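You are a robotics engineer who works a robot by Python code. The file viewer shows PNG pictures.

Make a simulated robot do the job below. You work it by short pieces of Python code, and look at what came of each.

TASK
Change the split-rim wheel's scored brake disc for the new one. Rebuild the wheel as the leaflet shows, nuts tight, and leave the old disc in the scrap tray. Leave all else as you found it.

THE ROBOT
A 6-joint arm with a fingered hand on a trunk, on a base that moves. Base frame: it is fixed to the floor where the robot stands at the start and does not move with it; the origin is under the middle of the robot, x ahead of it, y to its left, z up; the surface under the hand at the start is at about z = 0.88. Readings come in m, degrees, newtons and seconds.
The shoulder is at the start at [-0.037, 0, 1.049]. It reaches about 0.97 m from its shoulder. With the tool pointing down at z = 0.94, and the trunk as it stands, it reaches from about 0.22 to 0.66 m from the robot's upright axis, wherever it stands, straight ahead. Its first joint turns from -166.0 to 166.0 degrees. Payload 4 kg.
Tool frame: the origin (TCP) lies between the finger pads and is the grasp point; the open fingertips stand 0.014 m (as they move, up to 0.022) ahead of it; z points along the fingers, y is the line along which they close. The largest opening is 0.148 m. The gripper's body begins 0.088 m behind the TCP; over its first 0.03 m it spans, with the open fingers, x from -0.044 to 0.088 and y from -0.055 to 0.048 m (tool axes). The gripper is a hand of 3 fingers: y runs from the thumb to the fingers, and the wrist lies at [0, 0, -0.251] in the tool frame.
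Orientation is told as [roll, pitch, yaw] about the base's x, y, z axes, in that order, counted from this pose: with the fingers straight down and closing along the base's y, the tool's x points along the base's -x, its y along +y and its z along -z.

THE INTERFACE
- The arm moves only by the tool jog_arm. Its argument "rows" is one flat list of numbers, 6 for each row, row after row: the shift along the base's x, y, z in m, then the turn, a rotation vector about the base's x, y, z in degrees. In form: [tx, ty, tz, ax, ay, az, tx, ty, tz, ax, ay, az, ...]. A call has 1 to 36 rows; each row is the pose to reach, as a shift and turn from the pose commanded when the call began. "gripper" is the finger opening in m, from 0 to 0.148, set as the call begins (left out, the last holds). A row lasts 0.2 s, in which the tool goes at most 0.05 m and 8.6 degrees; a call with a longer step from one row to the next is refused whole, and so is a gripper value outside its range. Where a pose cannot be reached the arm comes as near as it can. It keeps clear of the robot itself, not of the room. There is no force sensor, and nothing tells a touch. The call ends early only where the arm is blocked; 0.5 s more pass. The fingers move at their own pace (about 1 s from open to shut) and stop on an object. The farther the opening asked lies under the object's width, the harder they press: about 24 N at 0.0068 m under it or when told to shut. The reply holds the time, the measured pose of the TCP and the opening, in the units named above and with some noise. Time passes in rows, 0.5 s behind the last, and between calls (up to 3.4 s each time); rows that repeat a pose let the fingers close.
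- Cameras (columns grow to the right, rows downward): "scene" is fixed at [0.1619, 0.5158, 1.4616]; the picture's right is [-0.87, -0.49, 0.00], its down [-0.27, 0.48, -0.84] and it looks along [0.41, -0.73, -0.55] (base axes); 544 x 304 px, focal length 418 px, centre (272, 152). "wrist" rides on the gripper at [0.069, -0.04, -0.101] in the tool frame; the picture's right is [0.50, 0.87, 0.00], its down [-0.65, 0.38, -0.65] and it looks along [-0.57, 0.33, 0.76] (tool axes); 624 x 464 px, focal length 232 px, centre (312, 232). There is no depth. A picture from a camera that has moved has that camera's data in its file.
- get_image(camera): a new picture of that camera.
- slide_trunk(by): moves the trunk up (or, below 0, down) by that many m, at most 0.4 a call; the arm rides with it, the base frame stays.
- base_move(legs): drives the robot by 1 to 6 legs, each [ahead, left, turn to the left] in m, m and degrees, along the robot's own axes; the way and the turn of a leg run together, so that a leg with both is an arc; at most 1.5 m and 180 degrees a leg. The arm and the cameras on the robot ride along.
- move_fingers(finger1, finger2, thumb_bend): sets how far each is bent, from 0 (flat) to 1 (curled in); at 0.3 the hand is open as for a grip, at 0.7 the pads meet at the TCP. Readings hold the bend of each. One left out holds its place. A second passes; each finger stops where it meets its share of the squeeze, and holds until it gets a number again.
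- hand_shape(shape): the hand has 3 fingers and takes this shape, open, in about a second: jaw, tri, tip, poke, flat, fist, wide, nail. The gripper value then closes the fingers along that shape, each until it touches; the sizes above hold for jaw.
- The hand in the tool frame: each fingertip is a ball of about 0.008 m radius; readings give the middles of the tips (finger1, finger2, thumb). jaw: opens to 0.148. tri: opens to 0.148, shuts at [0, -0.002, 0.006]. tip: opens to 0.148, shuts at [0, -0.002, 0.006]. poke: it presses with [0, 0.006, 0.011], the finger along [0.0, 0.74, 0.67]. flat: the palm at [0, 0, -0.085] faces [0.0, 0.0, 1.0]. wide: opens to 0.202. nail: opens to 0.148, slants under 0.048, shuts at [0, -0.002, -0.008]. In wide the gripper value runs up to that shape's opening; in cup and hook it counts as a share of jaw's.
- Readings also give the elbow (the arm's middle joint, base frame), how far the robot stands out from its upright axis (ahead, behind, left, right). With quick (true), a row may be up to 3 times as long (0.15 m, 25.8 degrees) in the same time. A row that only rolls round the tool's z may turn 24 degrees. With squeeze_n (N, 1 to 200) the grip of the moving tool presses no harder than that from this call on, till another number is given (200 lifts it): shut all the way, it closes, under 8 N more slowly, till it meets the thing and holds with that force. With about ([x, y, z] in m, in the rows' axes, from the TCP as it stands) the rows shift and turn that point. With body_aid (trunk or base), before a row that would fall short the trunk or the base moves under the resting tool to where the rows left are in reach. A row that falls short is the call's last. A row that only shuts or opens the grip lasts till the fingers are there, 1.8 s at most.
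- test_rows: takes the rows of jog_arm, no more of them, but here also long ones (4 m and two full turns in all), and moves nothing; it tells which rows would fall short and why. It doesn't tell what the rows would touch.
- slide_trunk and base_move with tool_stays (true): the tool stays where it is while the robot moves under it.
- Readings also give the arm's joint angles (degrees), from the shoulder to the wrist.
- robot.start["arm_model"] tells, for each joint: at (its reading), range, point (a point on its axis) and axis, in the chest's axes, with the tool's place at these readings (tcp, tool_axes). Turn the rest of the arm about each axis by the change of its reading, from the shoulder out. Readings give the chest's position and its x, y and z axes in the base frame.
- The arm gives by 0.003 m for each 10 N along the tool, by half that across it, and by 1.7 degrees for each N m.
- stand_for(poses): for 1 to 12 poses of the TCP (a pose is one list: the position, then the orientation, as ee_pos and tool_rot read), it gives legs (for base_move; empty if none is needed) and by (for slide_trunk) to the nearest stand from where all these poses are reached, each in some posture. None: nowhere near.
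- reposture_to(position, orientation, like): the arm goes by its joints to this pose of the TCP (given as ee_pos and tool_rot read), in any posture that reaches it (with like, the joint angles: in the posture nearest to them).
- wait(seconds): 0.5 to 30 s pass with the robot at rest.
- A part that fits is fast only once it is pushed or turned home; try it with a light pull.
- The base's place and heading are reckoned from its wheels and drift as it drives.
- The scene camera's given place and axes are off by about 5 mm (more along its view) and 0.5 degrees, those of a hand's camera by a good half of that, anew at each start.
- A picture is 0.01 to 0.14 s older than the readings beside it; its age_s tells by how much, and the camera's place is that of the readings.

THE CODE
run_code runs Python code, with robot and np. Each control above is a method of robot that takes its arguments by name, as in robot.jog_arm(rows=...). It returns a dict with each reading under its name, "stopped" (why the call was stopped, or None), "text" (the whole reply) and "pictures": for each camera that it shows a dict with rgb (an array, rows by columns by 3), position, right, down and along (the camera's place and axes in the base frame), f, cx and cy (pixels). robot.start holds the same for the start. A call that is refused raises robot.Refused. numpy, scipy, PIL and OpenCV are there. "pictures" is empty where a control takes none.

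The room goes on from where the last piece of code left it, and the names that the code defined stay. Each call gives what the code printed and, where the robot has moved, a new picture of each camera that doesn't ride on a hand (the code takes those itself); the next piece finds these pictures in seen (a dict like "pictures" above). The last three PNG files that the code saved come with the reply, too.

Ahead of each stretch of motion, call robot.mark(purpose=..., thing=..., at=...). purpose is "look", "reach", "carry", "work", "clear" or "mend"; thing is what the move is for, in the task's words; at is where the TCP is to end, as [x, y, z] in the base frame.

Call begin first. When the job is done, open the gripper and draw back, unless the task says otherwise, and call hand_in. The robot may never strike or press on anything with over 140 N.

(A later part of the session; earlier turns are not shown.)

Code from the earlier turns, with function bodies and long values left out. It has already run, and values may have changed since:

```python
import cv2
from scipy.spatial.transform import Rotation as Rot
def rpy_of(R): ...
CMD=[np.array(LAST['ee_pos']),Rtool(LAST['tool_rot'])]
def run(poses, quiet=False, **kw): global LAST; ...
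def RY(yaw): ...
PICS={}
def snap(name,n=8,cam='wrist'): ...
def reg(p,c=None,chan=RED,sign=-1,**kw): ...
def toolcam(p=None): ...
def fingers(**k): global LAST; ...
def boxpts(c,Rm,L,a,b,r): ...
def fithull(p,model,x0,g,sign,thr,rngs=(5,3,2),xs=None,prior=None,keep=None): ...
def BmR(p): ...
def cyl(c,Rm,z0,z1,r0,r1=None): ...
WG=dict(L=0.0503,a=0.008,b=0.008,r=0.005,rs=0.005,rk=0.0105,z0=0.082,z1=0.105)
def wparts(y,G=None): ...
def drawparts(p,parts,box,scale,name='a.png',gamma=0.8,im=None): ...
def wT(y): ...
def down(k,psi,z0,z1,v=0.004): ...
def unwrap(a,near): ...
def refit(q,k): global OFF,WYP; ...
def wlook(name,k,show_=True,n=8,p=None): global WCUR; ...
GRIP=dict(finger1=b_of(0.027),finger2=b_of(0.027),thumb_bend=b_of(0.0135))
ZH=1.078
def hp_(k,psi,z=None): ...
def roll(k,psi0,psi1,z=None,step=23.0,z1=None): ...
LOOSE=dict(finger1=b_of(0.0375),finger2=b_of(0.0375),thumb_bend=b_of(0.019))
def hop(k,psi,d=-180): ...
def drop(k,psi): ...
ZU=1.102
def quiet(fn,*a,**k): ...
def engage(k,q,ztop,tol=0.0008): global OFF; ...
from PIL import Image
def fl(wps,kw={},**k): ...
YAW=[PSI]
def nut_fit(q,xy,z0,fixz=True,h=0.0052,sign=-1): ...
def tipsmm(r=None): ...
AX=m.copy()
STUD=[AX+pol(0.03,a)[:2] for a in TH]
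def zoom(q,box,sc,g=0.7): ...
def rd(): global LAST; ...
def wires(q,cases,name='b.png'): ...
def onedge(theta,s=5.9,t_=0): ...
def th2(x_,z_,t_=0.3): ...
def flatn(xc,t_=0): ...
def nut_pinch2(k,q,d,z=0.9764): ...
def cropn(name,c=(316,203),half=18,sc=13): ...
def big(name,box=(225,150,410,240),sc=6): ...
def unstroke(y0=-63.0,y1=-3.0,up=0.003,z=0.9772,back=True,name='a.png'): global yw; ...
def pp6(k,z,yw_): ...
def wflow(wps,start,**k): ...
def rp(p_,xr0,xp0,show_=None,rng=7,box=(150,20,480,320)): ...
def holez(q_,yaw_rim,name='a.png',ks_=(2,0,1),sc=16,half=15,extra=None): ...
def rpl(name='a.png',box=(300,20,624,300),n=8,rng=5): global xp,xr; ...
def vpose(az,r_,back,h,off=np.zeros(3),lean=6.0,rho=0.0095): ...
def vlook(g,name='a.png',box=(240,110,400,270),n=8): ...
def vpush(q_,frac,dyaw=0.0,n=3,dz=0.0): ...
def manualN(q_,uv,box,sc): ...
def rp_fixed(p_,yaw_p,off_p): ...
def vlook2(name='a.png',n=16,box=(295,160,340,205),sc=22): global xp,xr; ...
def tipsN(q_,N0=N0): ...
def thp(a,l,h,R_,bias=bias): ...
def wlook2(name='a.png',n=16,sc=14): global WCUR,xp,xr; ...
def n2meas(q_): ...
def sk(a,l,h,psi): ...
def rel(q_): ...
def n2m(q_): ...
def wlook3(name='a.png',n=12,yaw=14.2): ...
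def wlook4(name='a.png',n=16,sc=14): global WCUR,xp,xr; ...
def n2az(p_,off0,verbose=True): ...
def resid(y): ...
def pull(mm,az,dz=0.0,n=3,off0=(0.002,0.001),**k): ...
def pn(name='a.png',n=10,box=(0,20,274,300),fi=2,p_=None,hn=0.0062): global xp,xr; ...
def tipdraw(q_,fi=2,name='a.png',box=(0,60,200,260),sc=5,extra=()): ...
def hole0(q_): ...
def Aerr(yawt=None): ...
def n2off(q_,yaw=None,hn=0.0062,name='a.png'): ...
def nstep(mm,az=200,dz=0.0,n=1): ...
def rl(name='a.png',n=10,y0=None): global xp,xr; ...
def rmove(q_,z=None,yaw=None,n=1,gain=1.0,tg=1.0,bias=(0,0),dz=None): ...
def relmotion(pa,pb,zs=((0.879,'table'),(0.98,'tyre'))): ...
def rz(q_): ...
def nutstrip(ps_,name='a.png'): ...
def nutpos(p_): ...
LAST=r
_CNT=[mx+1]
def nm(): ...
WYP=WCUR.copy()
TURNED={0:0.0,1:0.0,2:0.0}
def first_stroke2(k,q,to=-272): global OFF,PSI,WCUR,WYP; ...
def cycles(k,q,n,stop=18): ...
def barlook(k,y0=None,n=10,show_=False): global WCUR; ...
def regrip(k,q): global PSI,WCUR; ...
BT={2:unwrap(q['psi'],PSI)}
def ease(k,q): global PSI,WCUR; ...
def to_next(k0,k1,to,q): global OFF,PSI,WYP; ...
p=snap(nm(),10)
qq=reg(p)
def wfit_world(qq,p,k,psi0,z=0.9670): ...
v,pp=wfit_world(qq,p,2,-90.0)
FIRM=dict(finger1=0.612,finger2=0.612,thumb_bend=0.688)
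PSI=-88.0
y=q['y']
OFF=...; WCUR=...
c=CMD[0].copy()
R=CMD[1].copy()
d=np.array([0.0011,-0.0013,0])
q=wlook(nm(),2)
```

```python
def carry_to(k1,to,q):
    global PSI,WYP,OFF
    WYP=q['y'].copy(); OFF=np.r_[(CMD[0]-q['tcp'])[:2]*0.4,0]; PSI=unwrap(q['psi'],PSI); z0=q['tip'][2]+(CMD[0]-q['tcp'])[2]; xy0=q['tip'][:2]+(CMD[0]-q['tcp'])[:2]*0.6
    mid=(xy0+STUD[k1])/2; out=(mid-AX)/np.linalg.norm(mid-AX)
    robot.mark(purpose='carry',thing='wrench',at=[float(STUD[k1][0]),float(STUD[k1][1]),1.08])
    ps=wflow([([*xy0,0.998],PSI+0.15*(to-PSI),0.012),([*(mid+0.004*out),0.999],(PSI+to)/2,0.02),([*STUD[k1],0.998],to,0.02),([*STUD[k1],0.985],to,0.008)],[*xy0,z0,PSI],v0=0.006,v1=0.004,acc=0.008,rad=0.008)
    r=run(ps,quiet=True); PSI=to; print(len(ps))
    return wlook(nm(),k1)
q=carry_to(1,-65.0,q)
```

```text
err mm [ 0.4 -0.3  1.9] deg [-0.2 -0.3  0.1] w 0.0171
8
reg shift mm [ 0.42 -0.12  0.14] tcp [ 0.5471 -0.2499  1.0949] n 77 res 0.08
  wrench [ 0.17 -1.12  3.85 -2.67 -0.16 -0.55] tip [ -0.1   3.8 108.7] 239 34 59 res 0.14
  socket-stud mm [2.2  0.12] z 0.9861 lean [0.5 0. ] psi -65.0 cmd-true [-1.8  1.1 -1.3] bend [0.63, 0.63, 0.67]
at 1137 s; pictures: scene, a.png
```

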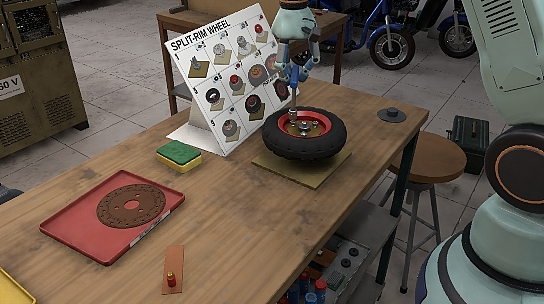

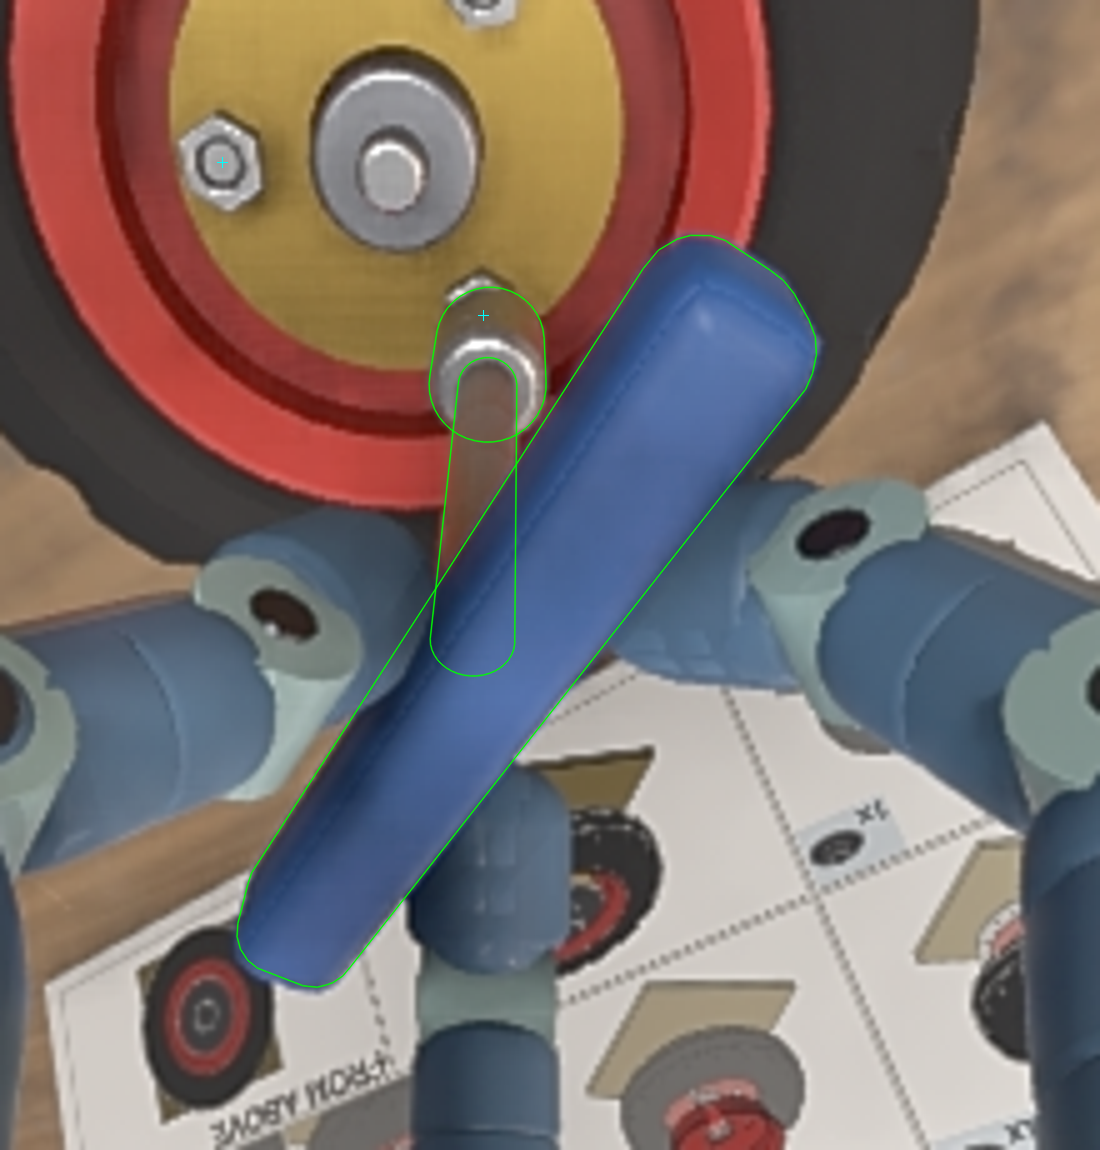

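```python
try:
    xy_,a_,y_=nut_fit(q,STUD[2],0.9725,fixz=True); print(np.round((xy_-STUD[2])*1000,1))
    xy_,a_,y_=nut_fit(q,STUD[0],0.9775,fixz=True); print(np.round((xy_-STUD[0])*1000,1))
except Exception as e: print(e)
zoom(q,(250,40,350,130),10,'b.png') if False else Image.fromarray(cv2.resize(q['rgb'][45:135,240:345],None,fx=10,fy=10,interpolation=cv2.INTER_CUBIC)).save('b.png')
q,ok=engage(1,q,0.9775)
if ok:
    refit(q,1); zc=q['tip'][2]; dz=(CMD[0]-q['tcp'])[2]
    r=run(down(1,PSI,zc+dz,0.9690+dz,v=0.003),quiet=True)
q=wlook(nm(),1)
```

```text
nut xy [ 0.502 -0.221] z 0.9725 corner 3.5 af 12.5 40 0.17
[ 0.1 -0.3]
  nut xy [ 0.4976 -0.2727] z 0.9775 corner 24.4 af 13.0 37 0.13
[ 0.1 -0.2]
reg shift mm [ 0.63 -0.01 -0.59] tcp [ 0.5448 -0.2505  1.0885] n 74 res 0.09
  wrench [ 0.22 -1.17  3.64 -2.68 -0.2  -0.59] tip [ -0.1   3.7 108.5] 239 33 57 res 0.14
  socket-stud mm [-1.01 -0.86] z 0.9799 lean [ 0.1 -0.2] psi -64.9 cmd-true [-1.   1.8  0.3] bend [0.63, 0.63, 0.67]
reg shift mm [ 0.69 -0.79  0.04] tcp [ 0.5457 -0.2489  1.0889] n 75 res 0.07
  wrench [ 0.23 -1.18  3.65 -2.68 -0.19 -0.58] tip [ -0.1   3.7 108.5] 238 33 57 res 0.14
  socket-stud mm [-0.05  0.83] z 0.9803 lean [ 0.1 -0.1] psi -64.9 cmd-true [-1.4  1.1 -0.1] bend [0.63, 0.63, 0.67]
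reg shift mm [ 0.81  0.38 -0.66] tcp [ 0.5461 -0.2494  1.0841] n 71 res 0.08
  wrench [ 0.24 -1.22  3.52 -2.58 -0.43 -0.57] tip [ -0.5   3.5 108.4] 240 35 59 res 0.15
  socket-stud mm [ 0.33 -0.28] z 0.9757 lean [ 0.1 -0.5] psi -64.9 cmd-true [-1.8  1.2 -0.1] bend [0.63, 0.63, 0.67]
engaged
   err mm [-0.9 -0.4  1.8] deg [-0.1  0.1  0.1] w 0.0171
reg shift mm [ 0.85 -0.34 -0.39] tcp [ 0.5452 -0.2502  1.0776] n 68 res 0.08
  wrench [ 0.24 -1.23  3.59 -3.12 -0.77 -0.55] tip [ -1.1   4.5 108.4] 240 33 58 res 0.14
  socket-stud mm [ 0.19 -0.46] z 0.9691 lean [ 0.5 -0.1] psi -64.9 cmd-true [-1.1  1.4 -0.3] bend [0.63, 0.63, 0.67]
at 1140 s; pictures: scene, b.png, a.png
```

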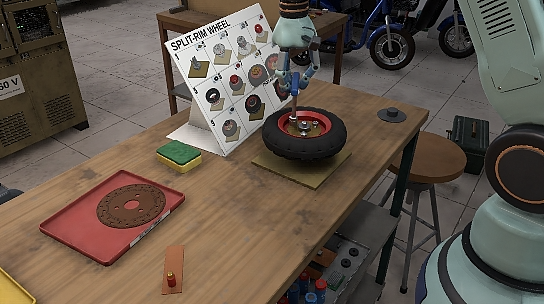

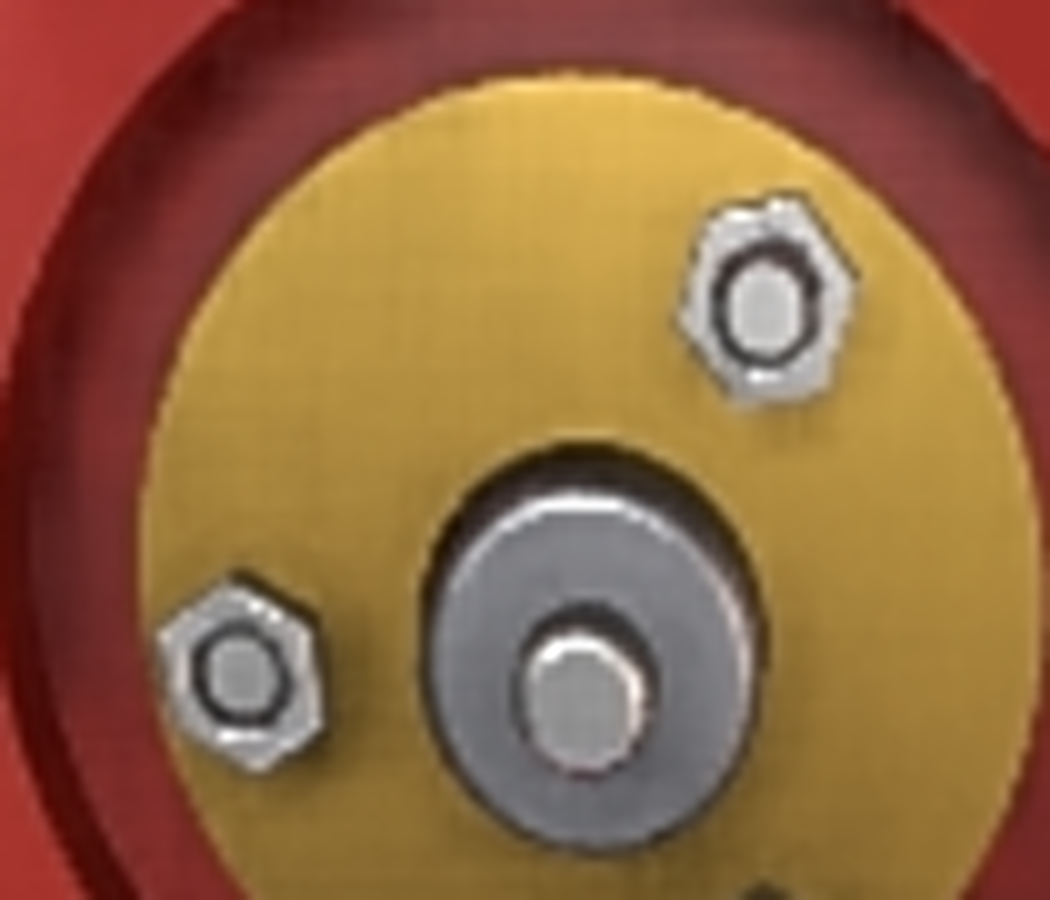

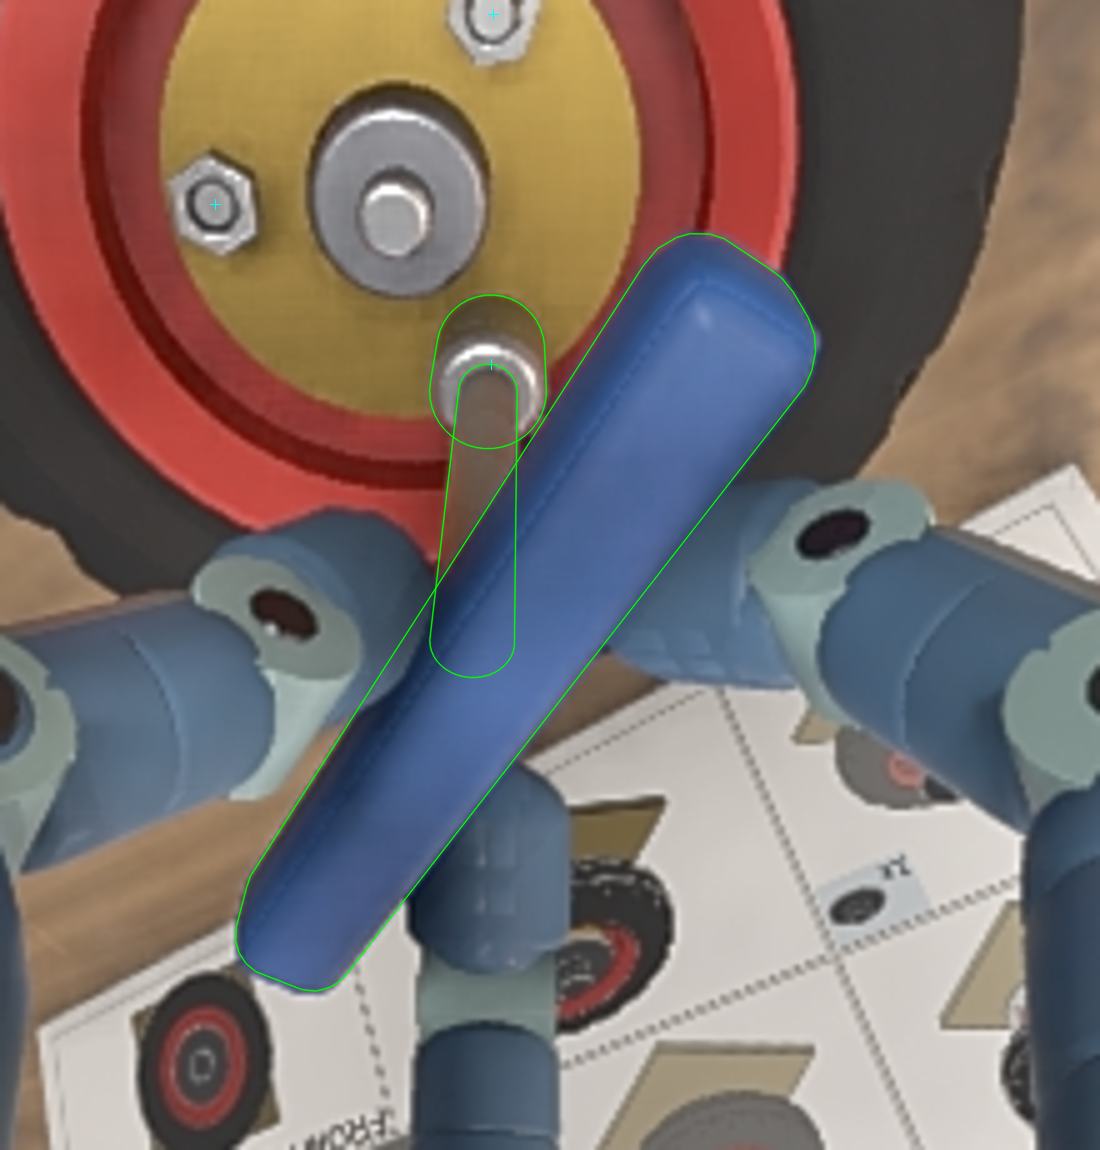

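```python
def first_loose(k,q,to=-272):
    global PSI,OFF,WCUR
    robot.mark(purpose='work',thing='nut',at=[float(STUD[k][0]),float(STUD[k][1]),1.078])
    quiet(fingers,**LOOSE); OFF=np.array([-0.0003,0.0005,0]); a=unwrap(q['psi'],PSI); PSI=a
    quiet(run,[hp_(k,PSI-2),hp_(k,PSI-9)]+roll(k,PSI-9,to)); PSI=float(to)
    WCUR=np.array([0,0,6,0,0,-7.]); q=wlook(nm(),k); b=unwrap(q['psi'],PSI); TURNED[k]+=b-a; print(TURNED,'lag',PSI-b); return q
q=first_loose(1,q)
q,tight=cycles(1,q,3)
```

```text
reg shift mm [ 0.74 -0.62  0.15] tcp [ 0.5458 -0.2503  1.0785] n 64 res 0.08
  wrench [ 1.88 -3.04  5.49 -2.12 -0.65 -6.98] tip [  0.9   0.9 110.4] 240 25 57 res 0.23
  socket-stud mm [-0.03 -0.38] z 0.9681 lean [-2.3  0.8] psi 94.9 cmd-true [-1.5  0.5 -0.5] bend [0.54, 0.54, 0.64]
{0: 0.0, 1: np.float64(-200.19660842778023), 2: -1553.0} lag -6.888206022305212
above: bar [ 1.6 -1.2] yaw 0.3 z 0.9665 | end: bar [-0.8 -3.   6.2] lag -8.2 z 0.9669 turned -379 t 1150.7
    yaw err 0.0 bend [0.54, 0.52, 0.64] socket [-0.3 -0.1] stopped None
above: bar [ 2.3 -1.3] yaw 0.2 z 0.9666 | end: bar [-1.  -3.5  7.5] lag -5.6 z 0.9669 turned -561 t 1157.5
    yaw err -0.1 bend [0.54, 0.54, 0.64] socket [-0.3 -0.2] stopped None
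above: bar [ 1.1 -0.8] yaw 0.0 z 0.9666 | end: bar [ 2.1 -3.5  5.1] lag -3.1 z 0.9678 turned -744 t 1163.6
    yaw err -0.2 bend [0.54, 0.56, 0.64] socket [ 0.1 -0.3] stopped None
at 1164 s; pictures: scene, a.png
```

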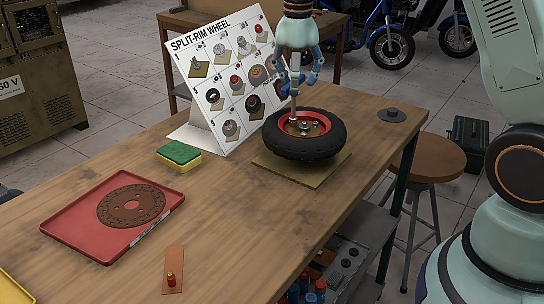

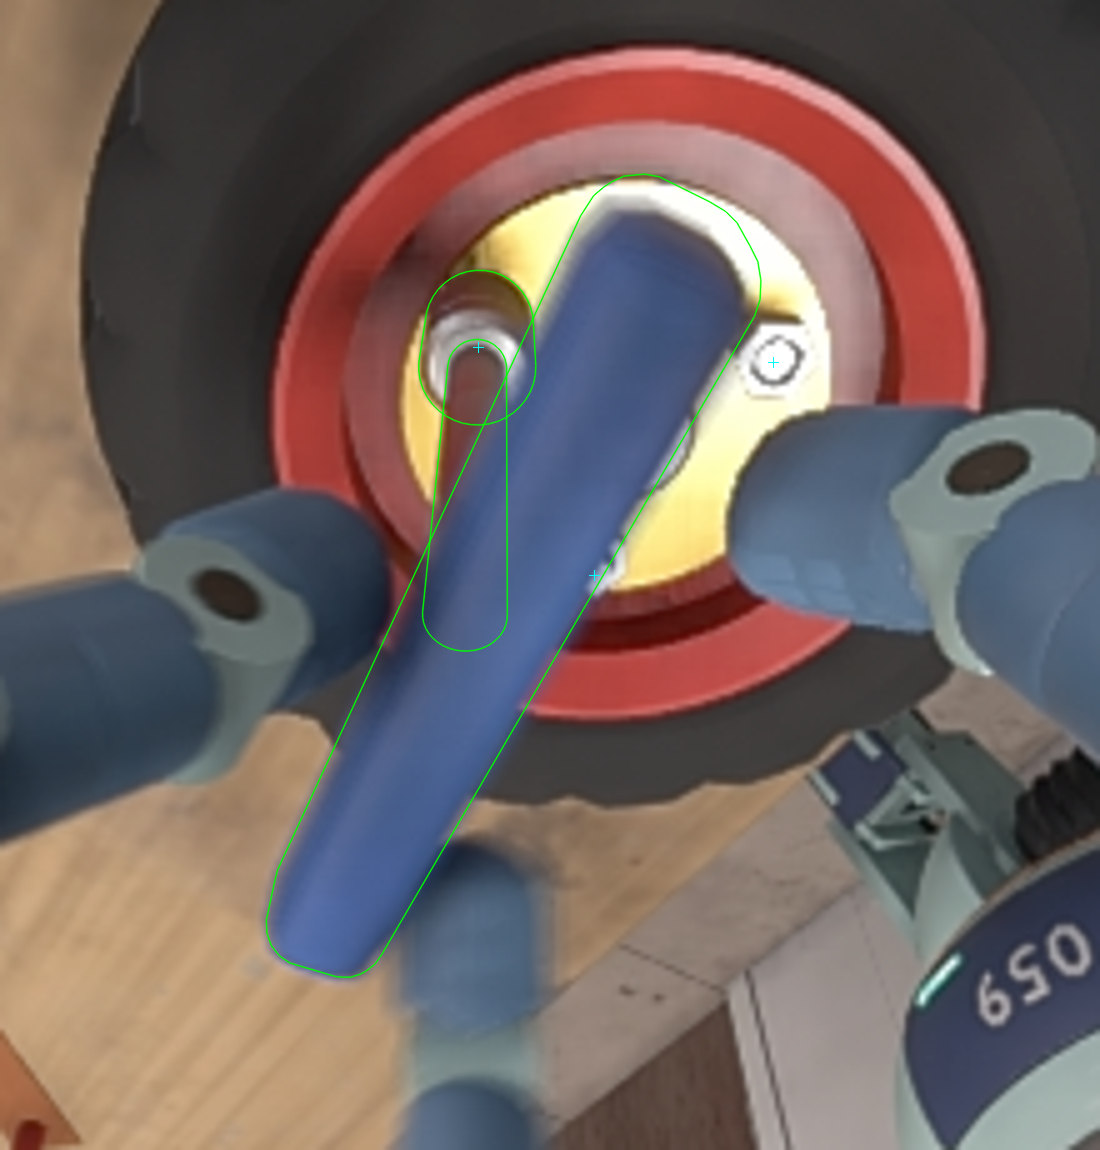

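```python
OFF=np.array([-0.0002,0.0004,0])
q,tight=cycles(1,q,3)
```

```text
above: bar [ 1.6 -1.4] yaw -0.6 z 0.9666 | end: bar [-0.9 -3.6  7. ] lag -14.5 z 0.9669 turned -913 t 1170.3
    yaw err -0.3 bend [0.54, 0.53, 0.64] socket [-0.3 -0.1] stopped None
Traceback (most recent call last):
  File "code573", line 5, in cycles
    q2=cycle(k,q,sg=-1,amount=186,lag=9.0)
  File "code90", line 19, in cycle
    quiet(run,drop(k,PSI)+roll(k,PSI,end)); PSI=end
    ~~~~~^^^^^^^^^^^^^^^^^^^^^^^^^^^^^^^^^
  File "code79", line 4, in quiet
    with contextlib.redirect_stdout(io.StringIO()): return fn(*a,**k)
                                                           ~~^^^^^^^^
  File "code8", line 20, in run
    r=robot.jog_arm(rows=[float(x) for x in rows],**kw)
Refused: row 1 steps farther than a row can; nothing moved
at 1175 s; pictures: scene
```

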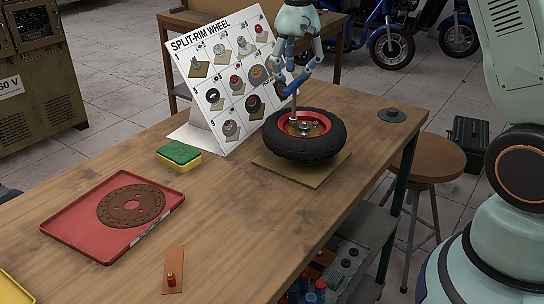

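```python
print(PSI,rpy_of(CMD[1]),CMD[0])
WCUR=np.array([0,0,29,0,0,0.]); q=wlook(nm(),1)
```

```text
-86.30109236608081 [  0.           0.         -77.47428378] [ 0.54439288 -0.24993781  1.102     ]
reg shift mm [ 0.59  1.1  -0.45] tcp [ 0.5459 -0.251   1.1018] n 75 res 0.08
  wrench [ 1.2  -1.38 30.07  0.09 -0.6   8.72] tip [  0.1  -1.6 135.1] 200 46 54 res 0.11
  socket-stud mm [ 0.3  -0.61] z 0.9667 lean [ 0.3 -0.5] psi -86.3 cmd-true [-1.5  1.   0.2] bend [0.54, 0.53, 0.64]
at 1175 s; pictures: a.png
```

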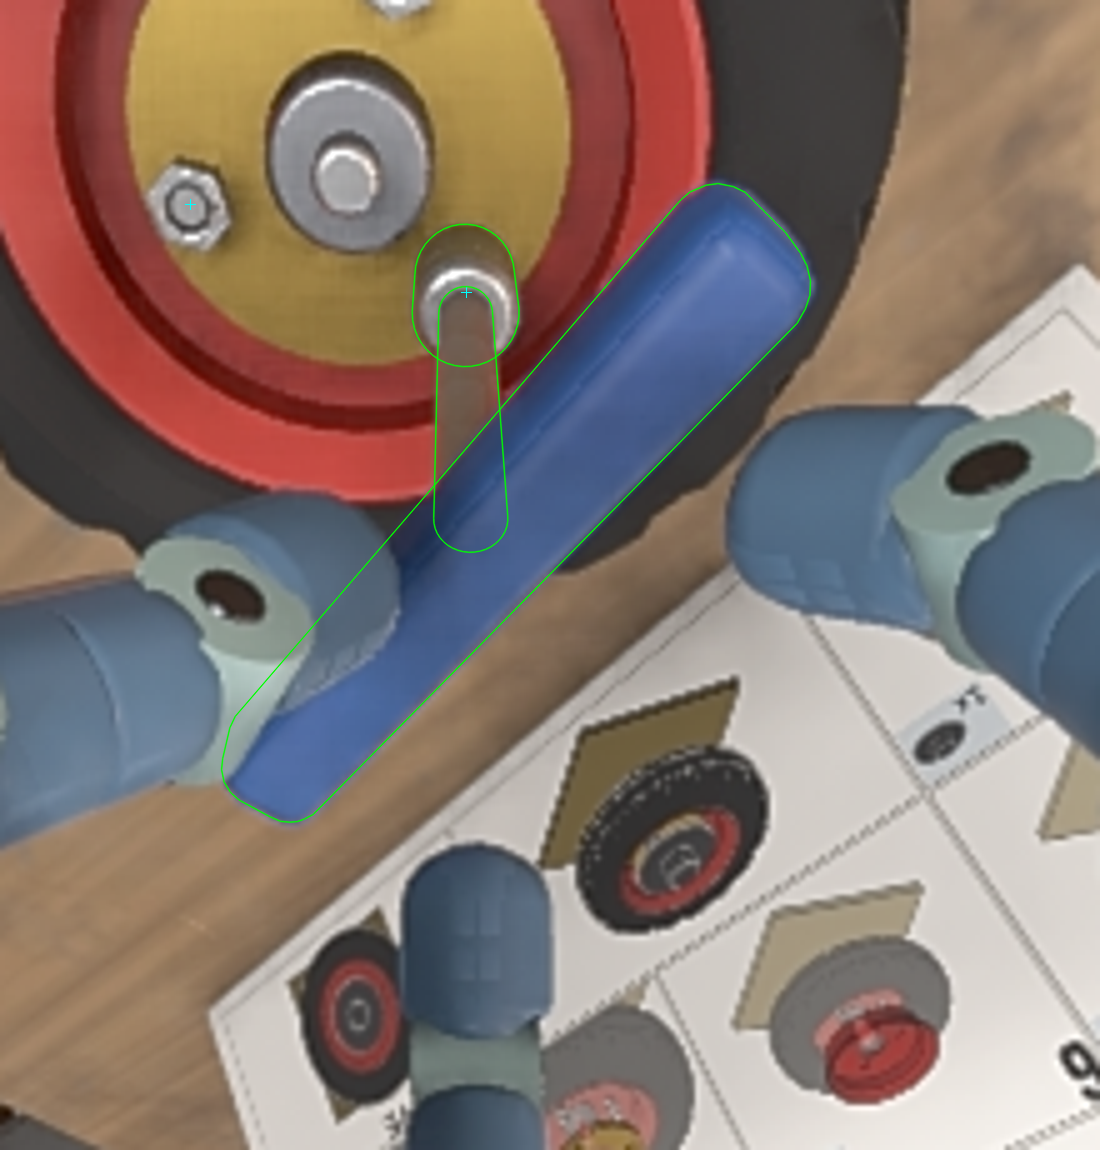

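```python
PSI0={1:-64.9}; HOPS={1:5}
def total(k,q): return unwrap(q['psi'],PSI)-PSI0[k]-180*HOPS[k]
def swing(k,q):
    global PSI,WCUR
    b=unwrap(q['psi'],PSI); b=min(b,PSI+10) if b-PSI<18 else b
    first=([hp_(k,(b+PSI)/2)] if abs(b-PSI)>20 else [])+([hp_(k,b)] if abs(b-PSI)>1 else []); PSI=b
    quiet(run,first+hop(k,PSI,180)); PSI+=180; HOPS[k]+=1
    WCUR=np.array([0,0,29,0,0,0.]); q=quiet(wlook,nm(),k,show_=False,n=4); y=q['y']
    print('above: bar %s yaw %.1f z %.4f total %.0f'%(np.round(y[:2],1),y[5],q['tip'][2],total(k,q)))
    if abs(y[1])>3.2 or abs(y[0])>6 or abs(y[5])>14: print('CHECK'); return None
    return q
def drive(k,q,end):
    global PSI,WCUR
    a=unwrap(q['psi'],PSI); h=unwrap(rpy_of(CMD[1])[2],PSI)
    pre=[hp_(k,(a+h)/2,ZU-0.002)] if abs(a-h)>7 else []
    quiet(run,pre+drop(k,a)+roll(k,a,end)); PSI=float(end)
    q=quiet(barlook,k,np.array([0,-3,6,0,0,-9.]),n=4)
    ye=unwrap(LAST['tool_rot'][2],PSI)-PSI
    print('  end: lag %.1f yaw err %.1f total %.0f t %.1f'%(PSI-unwrap(q['psi'],PSI),ye,total(k,q),LAST['time_s']),LAST['stopped']); q['ye']=ye
    return q
q=drive(1,q,-272)
if q['ye']<0.35:
    q2=swing(1,q)
    if q2 is not None: q=drive(1,q2,-272)
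```

```text
end: lag -2.7 yaw err -0.3 total -1104 t 1177.8 None
above: bar [ 1.3 -1.8] yaw 0.1 z 0.9666 total -1104
  end: lag -12.5 yaw err -0.1 total -1275 t 1183.7 None
at 1184 s; pictures: scene
```

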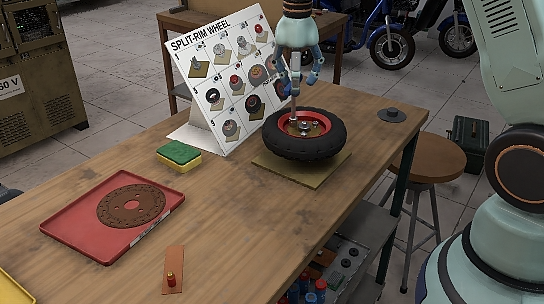

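```python
def onward(k,q,d,step=23.0,lim=-280):
    global PSI
    end=max(PSI-d,lim); b1=total(k,q)
    quiet(run,roll(k,PSI,end,step=step)); PSI=float(end)
    y0=WCUR.copy(); q=quiet(barlook,k,y0,n=4); ye=unwrap(LAST['tool_rot'][2],PSI)-PSI; q['ye']=ye; q['d']=total(k,q)-b1
    print('  on: PSI %.0f lag %.1f yaw err %.1f turned %.1f total %.0f t %.1f'%(PSI,PSI-unwrap(q['psi'],PSI),ye,q['d'],total(k,q),LAST['time_s']),np.round(q['y'][:3],1),LAST['stopped']); return q
q2=swing(1,q)
if q2 is not None:
    q=drive(1,q2,-180)
    while q['ye']<0.35 and PSI>-271: q=onward(1,q,46,lim=-272)
```

```text
above: bar [ 2.2 -1.8] yaw -0.8 z 0.9667 total -1276
  end: lag -13.3 yaw err -0.3 total -1362 t 1188.9 None
  on: PSI -226 lag -18.2 yaw err 0.1 turned -41.1 total -1403 t 1189.9 [-1.6 -8.   6.9] None
  on: PSI -272 lag -19.4 yaw err 0.1 turned -44.8 total -1448 t 1191.0 [-1.8 -8.8  6.5] None
at 1191 s; pictures: scene
```

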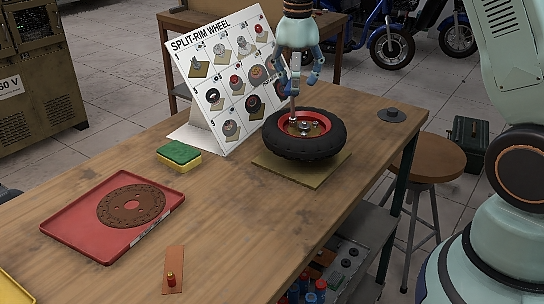

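```python
q=barlook(1,WCUR,show_=True); print(LAST['bend'])
```

```text
reg shift mm [-0.02 -0.67 -0.4 ] tcp [ 0.5432 -0.2506  1.0783] n 64 res 0.09
  bar [-1.7 -8.8  6.4] res 0.23 n 252 psi -252.8 lag -19.2 lean [-4.3 -0.8] yaw err read 0.1 cam 0.1 z 0.9672 [[32.1, 19.2, 4.9], [-32.6, 17.0, 3.6], [-0.6, -25.4, 5.8]]
[0.54, 0.54, 0.61]
at 1191 s; pictures: a.png
```

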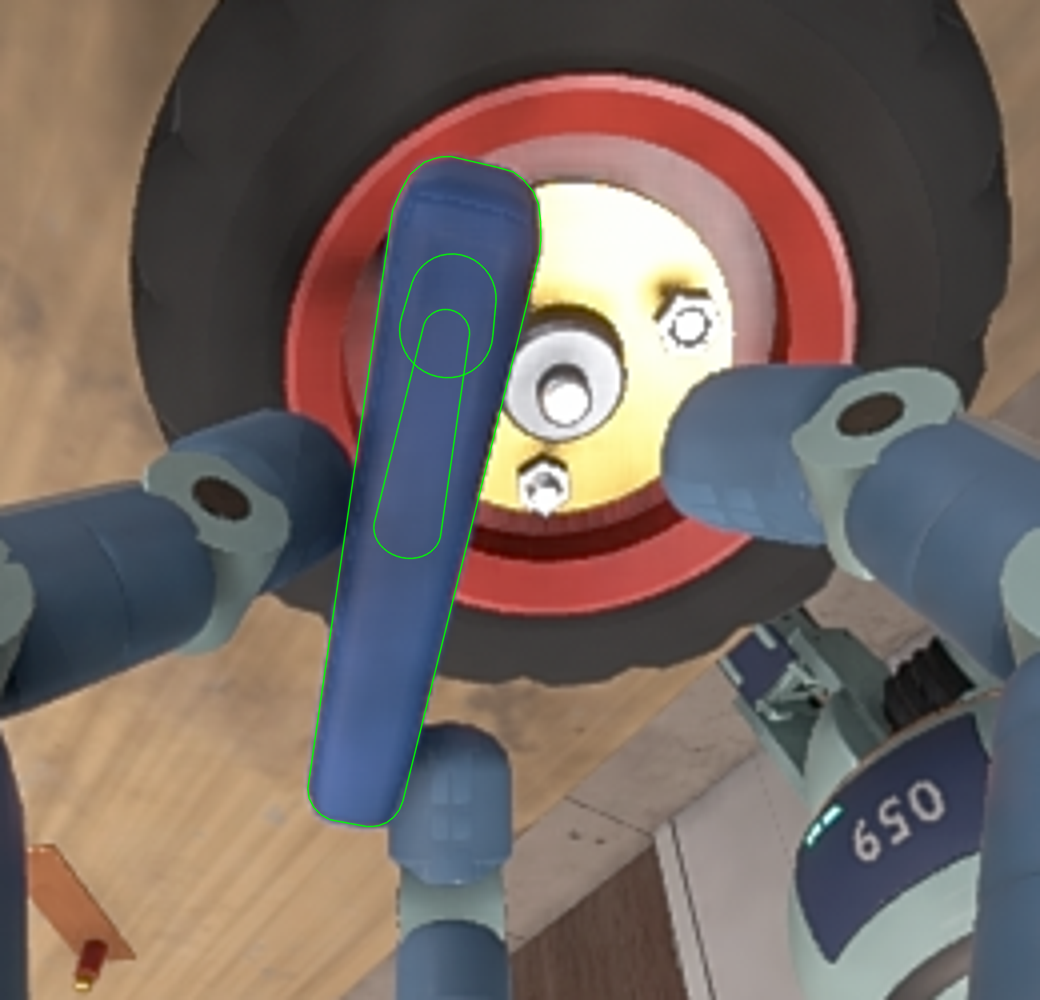

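```python
def finish(k,q):
    global PSI,WCUR
    q2=swing(k,q)
    if q2 is None: return q,False
    a=unwrap(q2['psi'],PSI); h=unwrap(rpy_of(CMD[1])[2],PSI)
    pre=[hp_(k,(a+h)/2,ZU-0.002)] if abs(a-h)>7 else []
    quiet(run,pre+drop(k,a)); PSI=a; quiet(fingers,**GRIP); print(tipsmm())
    WCUR=np.array([0,-1,6.5,0,0,-12.]); q=q2; d=45
    for i in range(10):
        q=onward(k,q,d,step=14)
        if q['ye']>1.25 and q['d']>-0.5*d: return q,True
        if q['ye']>1.7 or LAST['stopped'] or PSI<-279: return q,False
        d=30 if q['ye']<0.45 else 15
    return q,False
q,ok=finish(1,q); print(ok)
q=barlook(1,WCUR,show_=True)
```

```text
above: bar [ 0.2 -1.3] yaw -1.0 z 0.9666 total -1447
[[24.3, 14.3, 5.0], [-23.1, 13.6, 5.9], [0.6, -15.2, 6.5]]
  on: PSI -117 lag -6.9 yaw err 0.3 turned -38.1 total -1485 t 1197.6 [-2.6  0.6  6.8] None
  on: PSI -147 lag -7.2 yaw err 0.2 turned -29.7 total -1515 t 1198.8 [-2.6  0.5  6.9] None
  on: PSI -177 lag -26.5 yaw err 0.6 turned -10.6 total -1525 t 1200.2 [-2.  -1.4  6.8] None
  on: PSI -192 lag -21.0 yaw err 0.5 turned -20.5 total -1546 t 1201.3 [-0.8  2.2  5.8] None
  on: PSI -207 lag -21.9 yaw err 0.7 turned -14.1 total -1560 t 1202.2 [-0.8  2.3  6.1] None
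  on: PSI -222 lag -22.6 yaw err 0.7 turned -14.2 total -1574 t 1203.3 [-1.2  2.3  6.3] None
  on: PSI -237 lag -24.1 yaw err 2.2 turned -13.5 total -1588 t 1204.3 [1. 1. 6.] None
False
reg shift mm [ 0.99 -0.98 -0.44] tcp [ 0.5412 -0.2506  1.0802] n 56 res 0.1
  bar [1.3 1.5 6.1] res 0.72 n 72 psi -211.7 lag -25.0 lean [1.8 1. ] yaw err read 2.2 cam 2.2 z 0.9692 [[25.8, 14.9, 5.9], [-6.5, 31.2, 1.4], [-0.4, -19.2, 9.9]]
at 1204 s; pictures: scene, a.png
```

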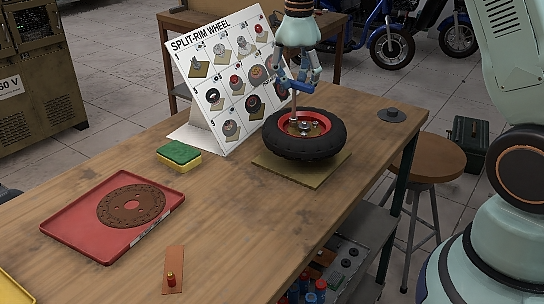

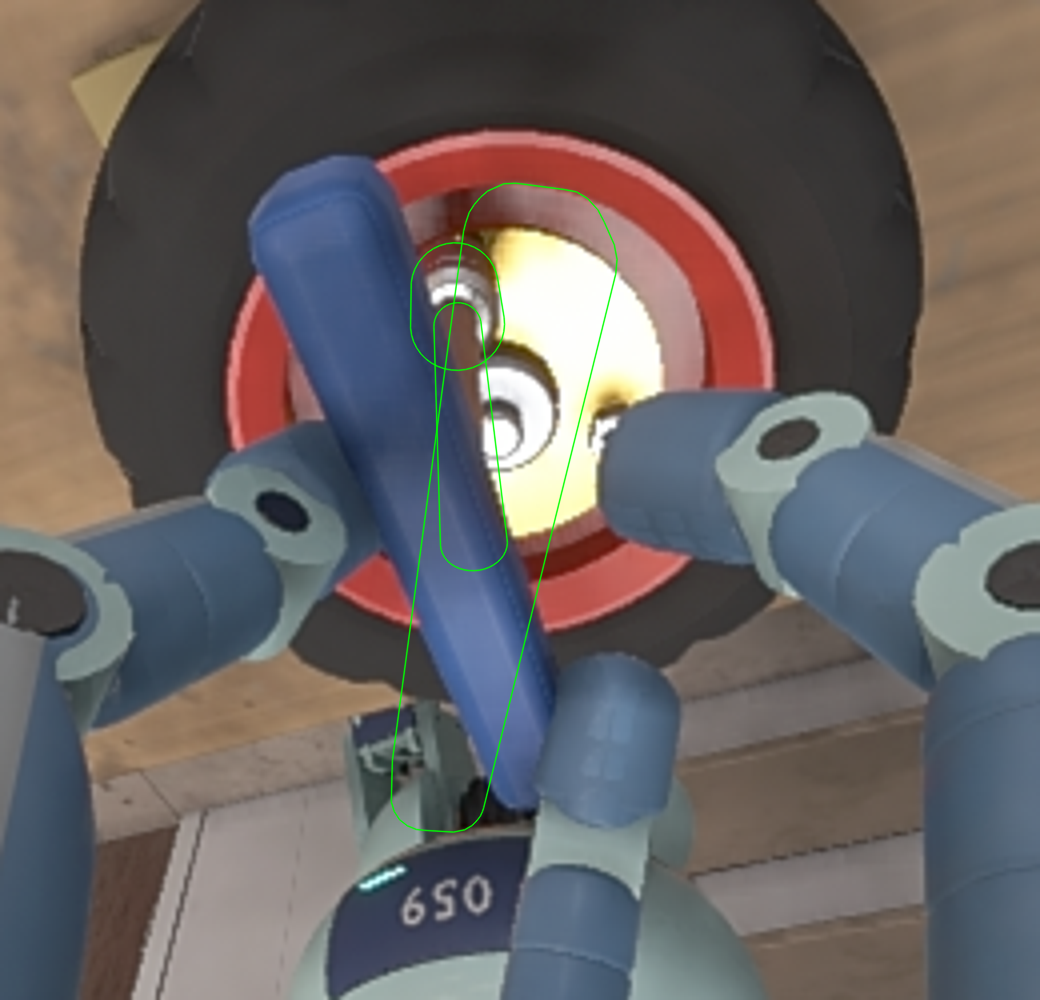

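```python
def barfit2(p,k,psi_hand,starts=range(5,-70,-8)):
    qq=quiet(reg,p); tc_=toolcam(p); g=BmR(p)
    S=qq['R'].T@(np.r_[STUD[k]+[-0.0003,-0.0002],0.9670]-qq['tcp'])
    def full(v):
        c=v[:3]*1e-3; d=S-c; d/=np.linalg.norm(d)
        x=np.array([np.cos(np.radians(v[3])),np.sin(np.radians(v[3])),0]); x-=d*(x@d); x/=np.linalg.norm(x)
        return np.r_[v[:3],Rot.from_matrix(np.c_[x,np.cross(d,x),d]).as_rotvec(degrees=True)]
    best=None
    for a in starts:
        try: v,e,res=fithull(tc_,lambda v:wparts(full(v))[0],np.array([0,-2,6.5,a]),g,-1,5,rngs=(12,6,3,2))
        except Exception: continue
        sc=len(e)/(0.3+res)
        if best is None or sc>best[0]: best=(sc,v,len(e),res)
    y=full(best[1]); tip,Rm=wT(y); Rw=qq['R']@Rm
    qq['tip']=qq['tcp']+qq['R']@tip; qq['Rw']=Rw; qq['y']=y; qq['psi']=rpy_of(Rw)[2]; qq['res']=best[3]; qq['n']=best[2]
    return qq
for i in range(_CNT[0]-7,_CNT[0]+1):
    p=PICS['w%d'%i]; h=unwrap(rpy_of(p['cmd'][1])[2],-180); qq=barfit2(p,1,h); b=unwrap(qq['psi'],h)
    print(i,'hand %.0f bar %.1f lag %.1f total %.0f'%(h,b,h-b,b-PSI0[1]-180*HOPS[1]),'ye %.1f'%(unwrap(p['read']['tool_rot'][2],h)-h),np.round(qq['y'][:3],1),qq['n'],round(qq['res'],2))
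q=qq; drawparts(qq,[qq['tcp']+P@qq['R'].T for P in wparts(qq['y'])],(200,70,460,320),4)
```

```text
650 hand -117 bar -109.8 lag -6.9 total -1485 ye 0.3 [-2.6  0.6  6.8] 224 0.21
651 hand -147 bar -139.5 lag -7.2 total -1515 ye 0.2 [-2.6  0.5  6.9] 224 0.21
652 hand -177 bar -150.2 lag -26.5 total -1525 ye 0.6 [ 0.5 -2.6  6.6] 241 0.21
653 hand -192 bar -170.7 lag -21.0 total -1546 ye 0.5 [-0.9  2.4  6.7] 227 0.25
654 hand -207 bar -184.8 lag -21.9 total -1560 ye 0.7 [-0.8  2.3  6.1] 225 0.29
655 hand -222 bar -185.7 lag -36.0 total -1561 ye 0.7 [ 0.5 -3.7 10.4] 230 0.4
656 hand -237 bar -186.1 lag -50.6 total -1561 ye 2.2 [ 2.5 -3.1  9.2] 216 0.2
657 hand -237 bar -186.1 lag -50.6 total -1561 ye 2.2 [ 2.5 -3.1  9.2] 214 0.2
at 1204 s; pictures: a.png
```

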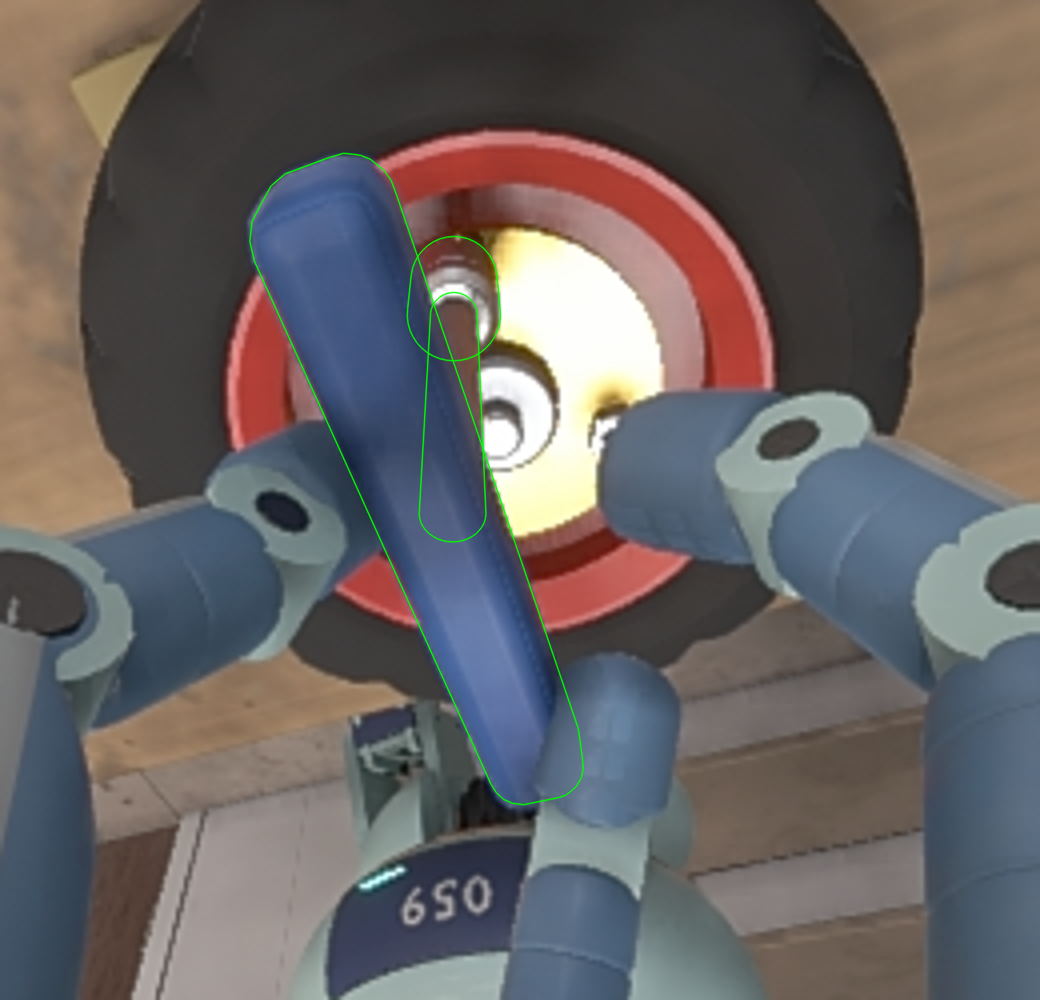

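```python
TURNED[1]=-1561.0; BT[1]=-186.1
def ease2(k,b):
    global PSI,WCUR
    quiet(run,roll(k,PSI,b-1.0,step=15)); PSI=b-1.0
    quiet(fingers,**LOOSE)
    WCUR=np.array([0,0,6.5,0,0,0.]); q=wlook(nm(),k,show_=False); print(tipsmm())
    return q
q=ease2(1,-186.1)
```

```text
reg shift mm [ 0.33 -0.3  -0.77] tcp [ 0.5444 -0.2513  1.0775] n 62 res 0.1
  wrench [-0.08 -0.84  6.65 -0.03 -0.16 -3.89] tip [ -0.4  -0.8 111.6] 255 41 58 res 0.15
  socket-stud mm [-0.55 -0.59] z 0.9658 lean [-0.2 -0.2] psi 176.9 cmd-true [0.  1.4 0.5] bend [0.54, 0.54, 0.64]
[[32.8, 18.5, 6.0], [-32.7, 19.5, 6.7], [-0.4, -18.3, 6.4]]
at 1207 s; pictures: scene
```

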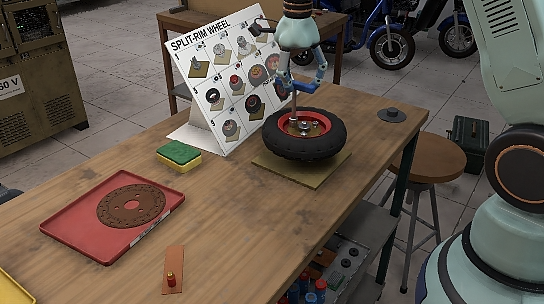

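```python
def draw_off(k,q):
    global PSI,WCUR
    robot.mark(purpose='carry',thing='wrench',at=[float(STUD[k][0]),float(STUD[k][1]),1.09])
    b=unwrap(q['psi'],PSI); y=q['y']; sh=np.r_[(q['R']@np.r_[y[0]*0.5,y[1]+0.6,0])[:2]*1e-3,-(y[2]-5.5)*1e-3]
    quiet(run,[(CMD[0]+sh,RY(b))]); PSI=b
    quiet(fingers,**FIRM); print(tipsmm())
    WCUR=np.array([0,0,5.5,0,0,0.]); q=wlook(nm(),k,show_=False)
    c=CMD[0].copy(); R=CMD[1].copy(); d=np.r_[np.clip(0.105*q['Rw'][:2,2]*0.7,-0.002,0.002),0]
    r=run([(c+d+[0,0,0.001],R),(c+d+[0,0,0.004],R),(c+d+[0,0,0.008],R),(c+d+[0,0,0.013],R)],quiet=True)
    return wlook(nm(),k)
q=draw_off(1,q)
```

```text
[[19.0, 13.3, 6.2], [-18.1, 13.3, 4.5], [0.0, -14.2, 6.2]]
reg shift mm [-0.67 -0.15  0.77] tcp [ 0.545  -0.2523  1.0754] n 49 res 0.09
  wrench [-0.53 -0.85  4.36  0.33 -0.25  0.33] tip [ -1.   -1.5 109.4] 238 38 60 res 0.15
  socket-stud mm [-0.57 -0.59] z 0.9661 lean [-0.3  0.3] psi 176.6 cmd-true [-0.6  2.6  1.4] bend [0.62, 0.62, 0.67]
   err mm [-0.  -1.3  1.3] deg [-0.1 -0.1 -0. ] w 0.0178
reg shift mm [-0.11  0.11 -0.83] tcp [ 0.5433 -0.2512  1.0901] n 45 res 0.09
  wrench [-0.49 -0.74  3.39 -0.16 -0.59  0.5 ] tip [ -1.6  -0.4 108.4] 236 35 60 res 0.15
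  socket-stud mm [-2.69 -0.54] z 0.9817 lean [-0.5 -0.3] psi 176.4 cmd-true [ 0.7  1.8 -0.3] bend [0.62, 0.62, 0.66]
at 1210 s; pictures: scene, a.png
```

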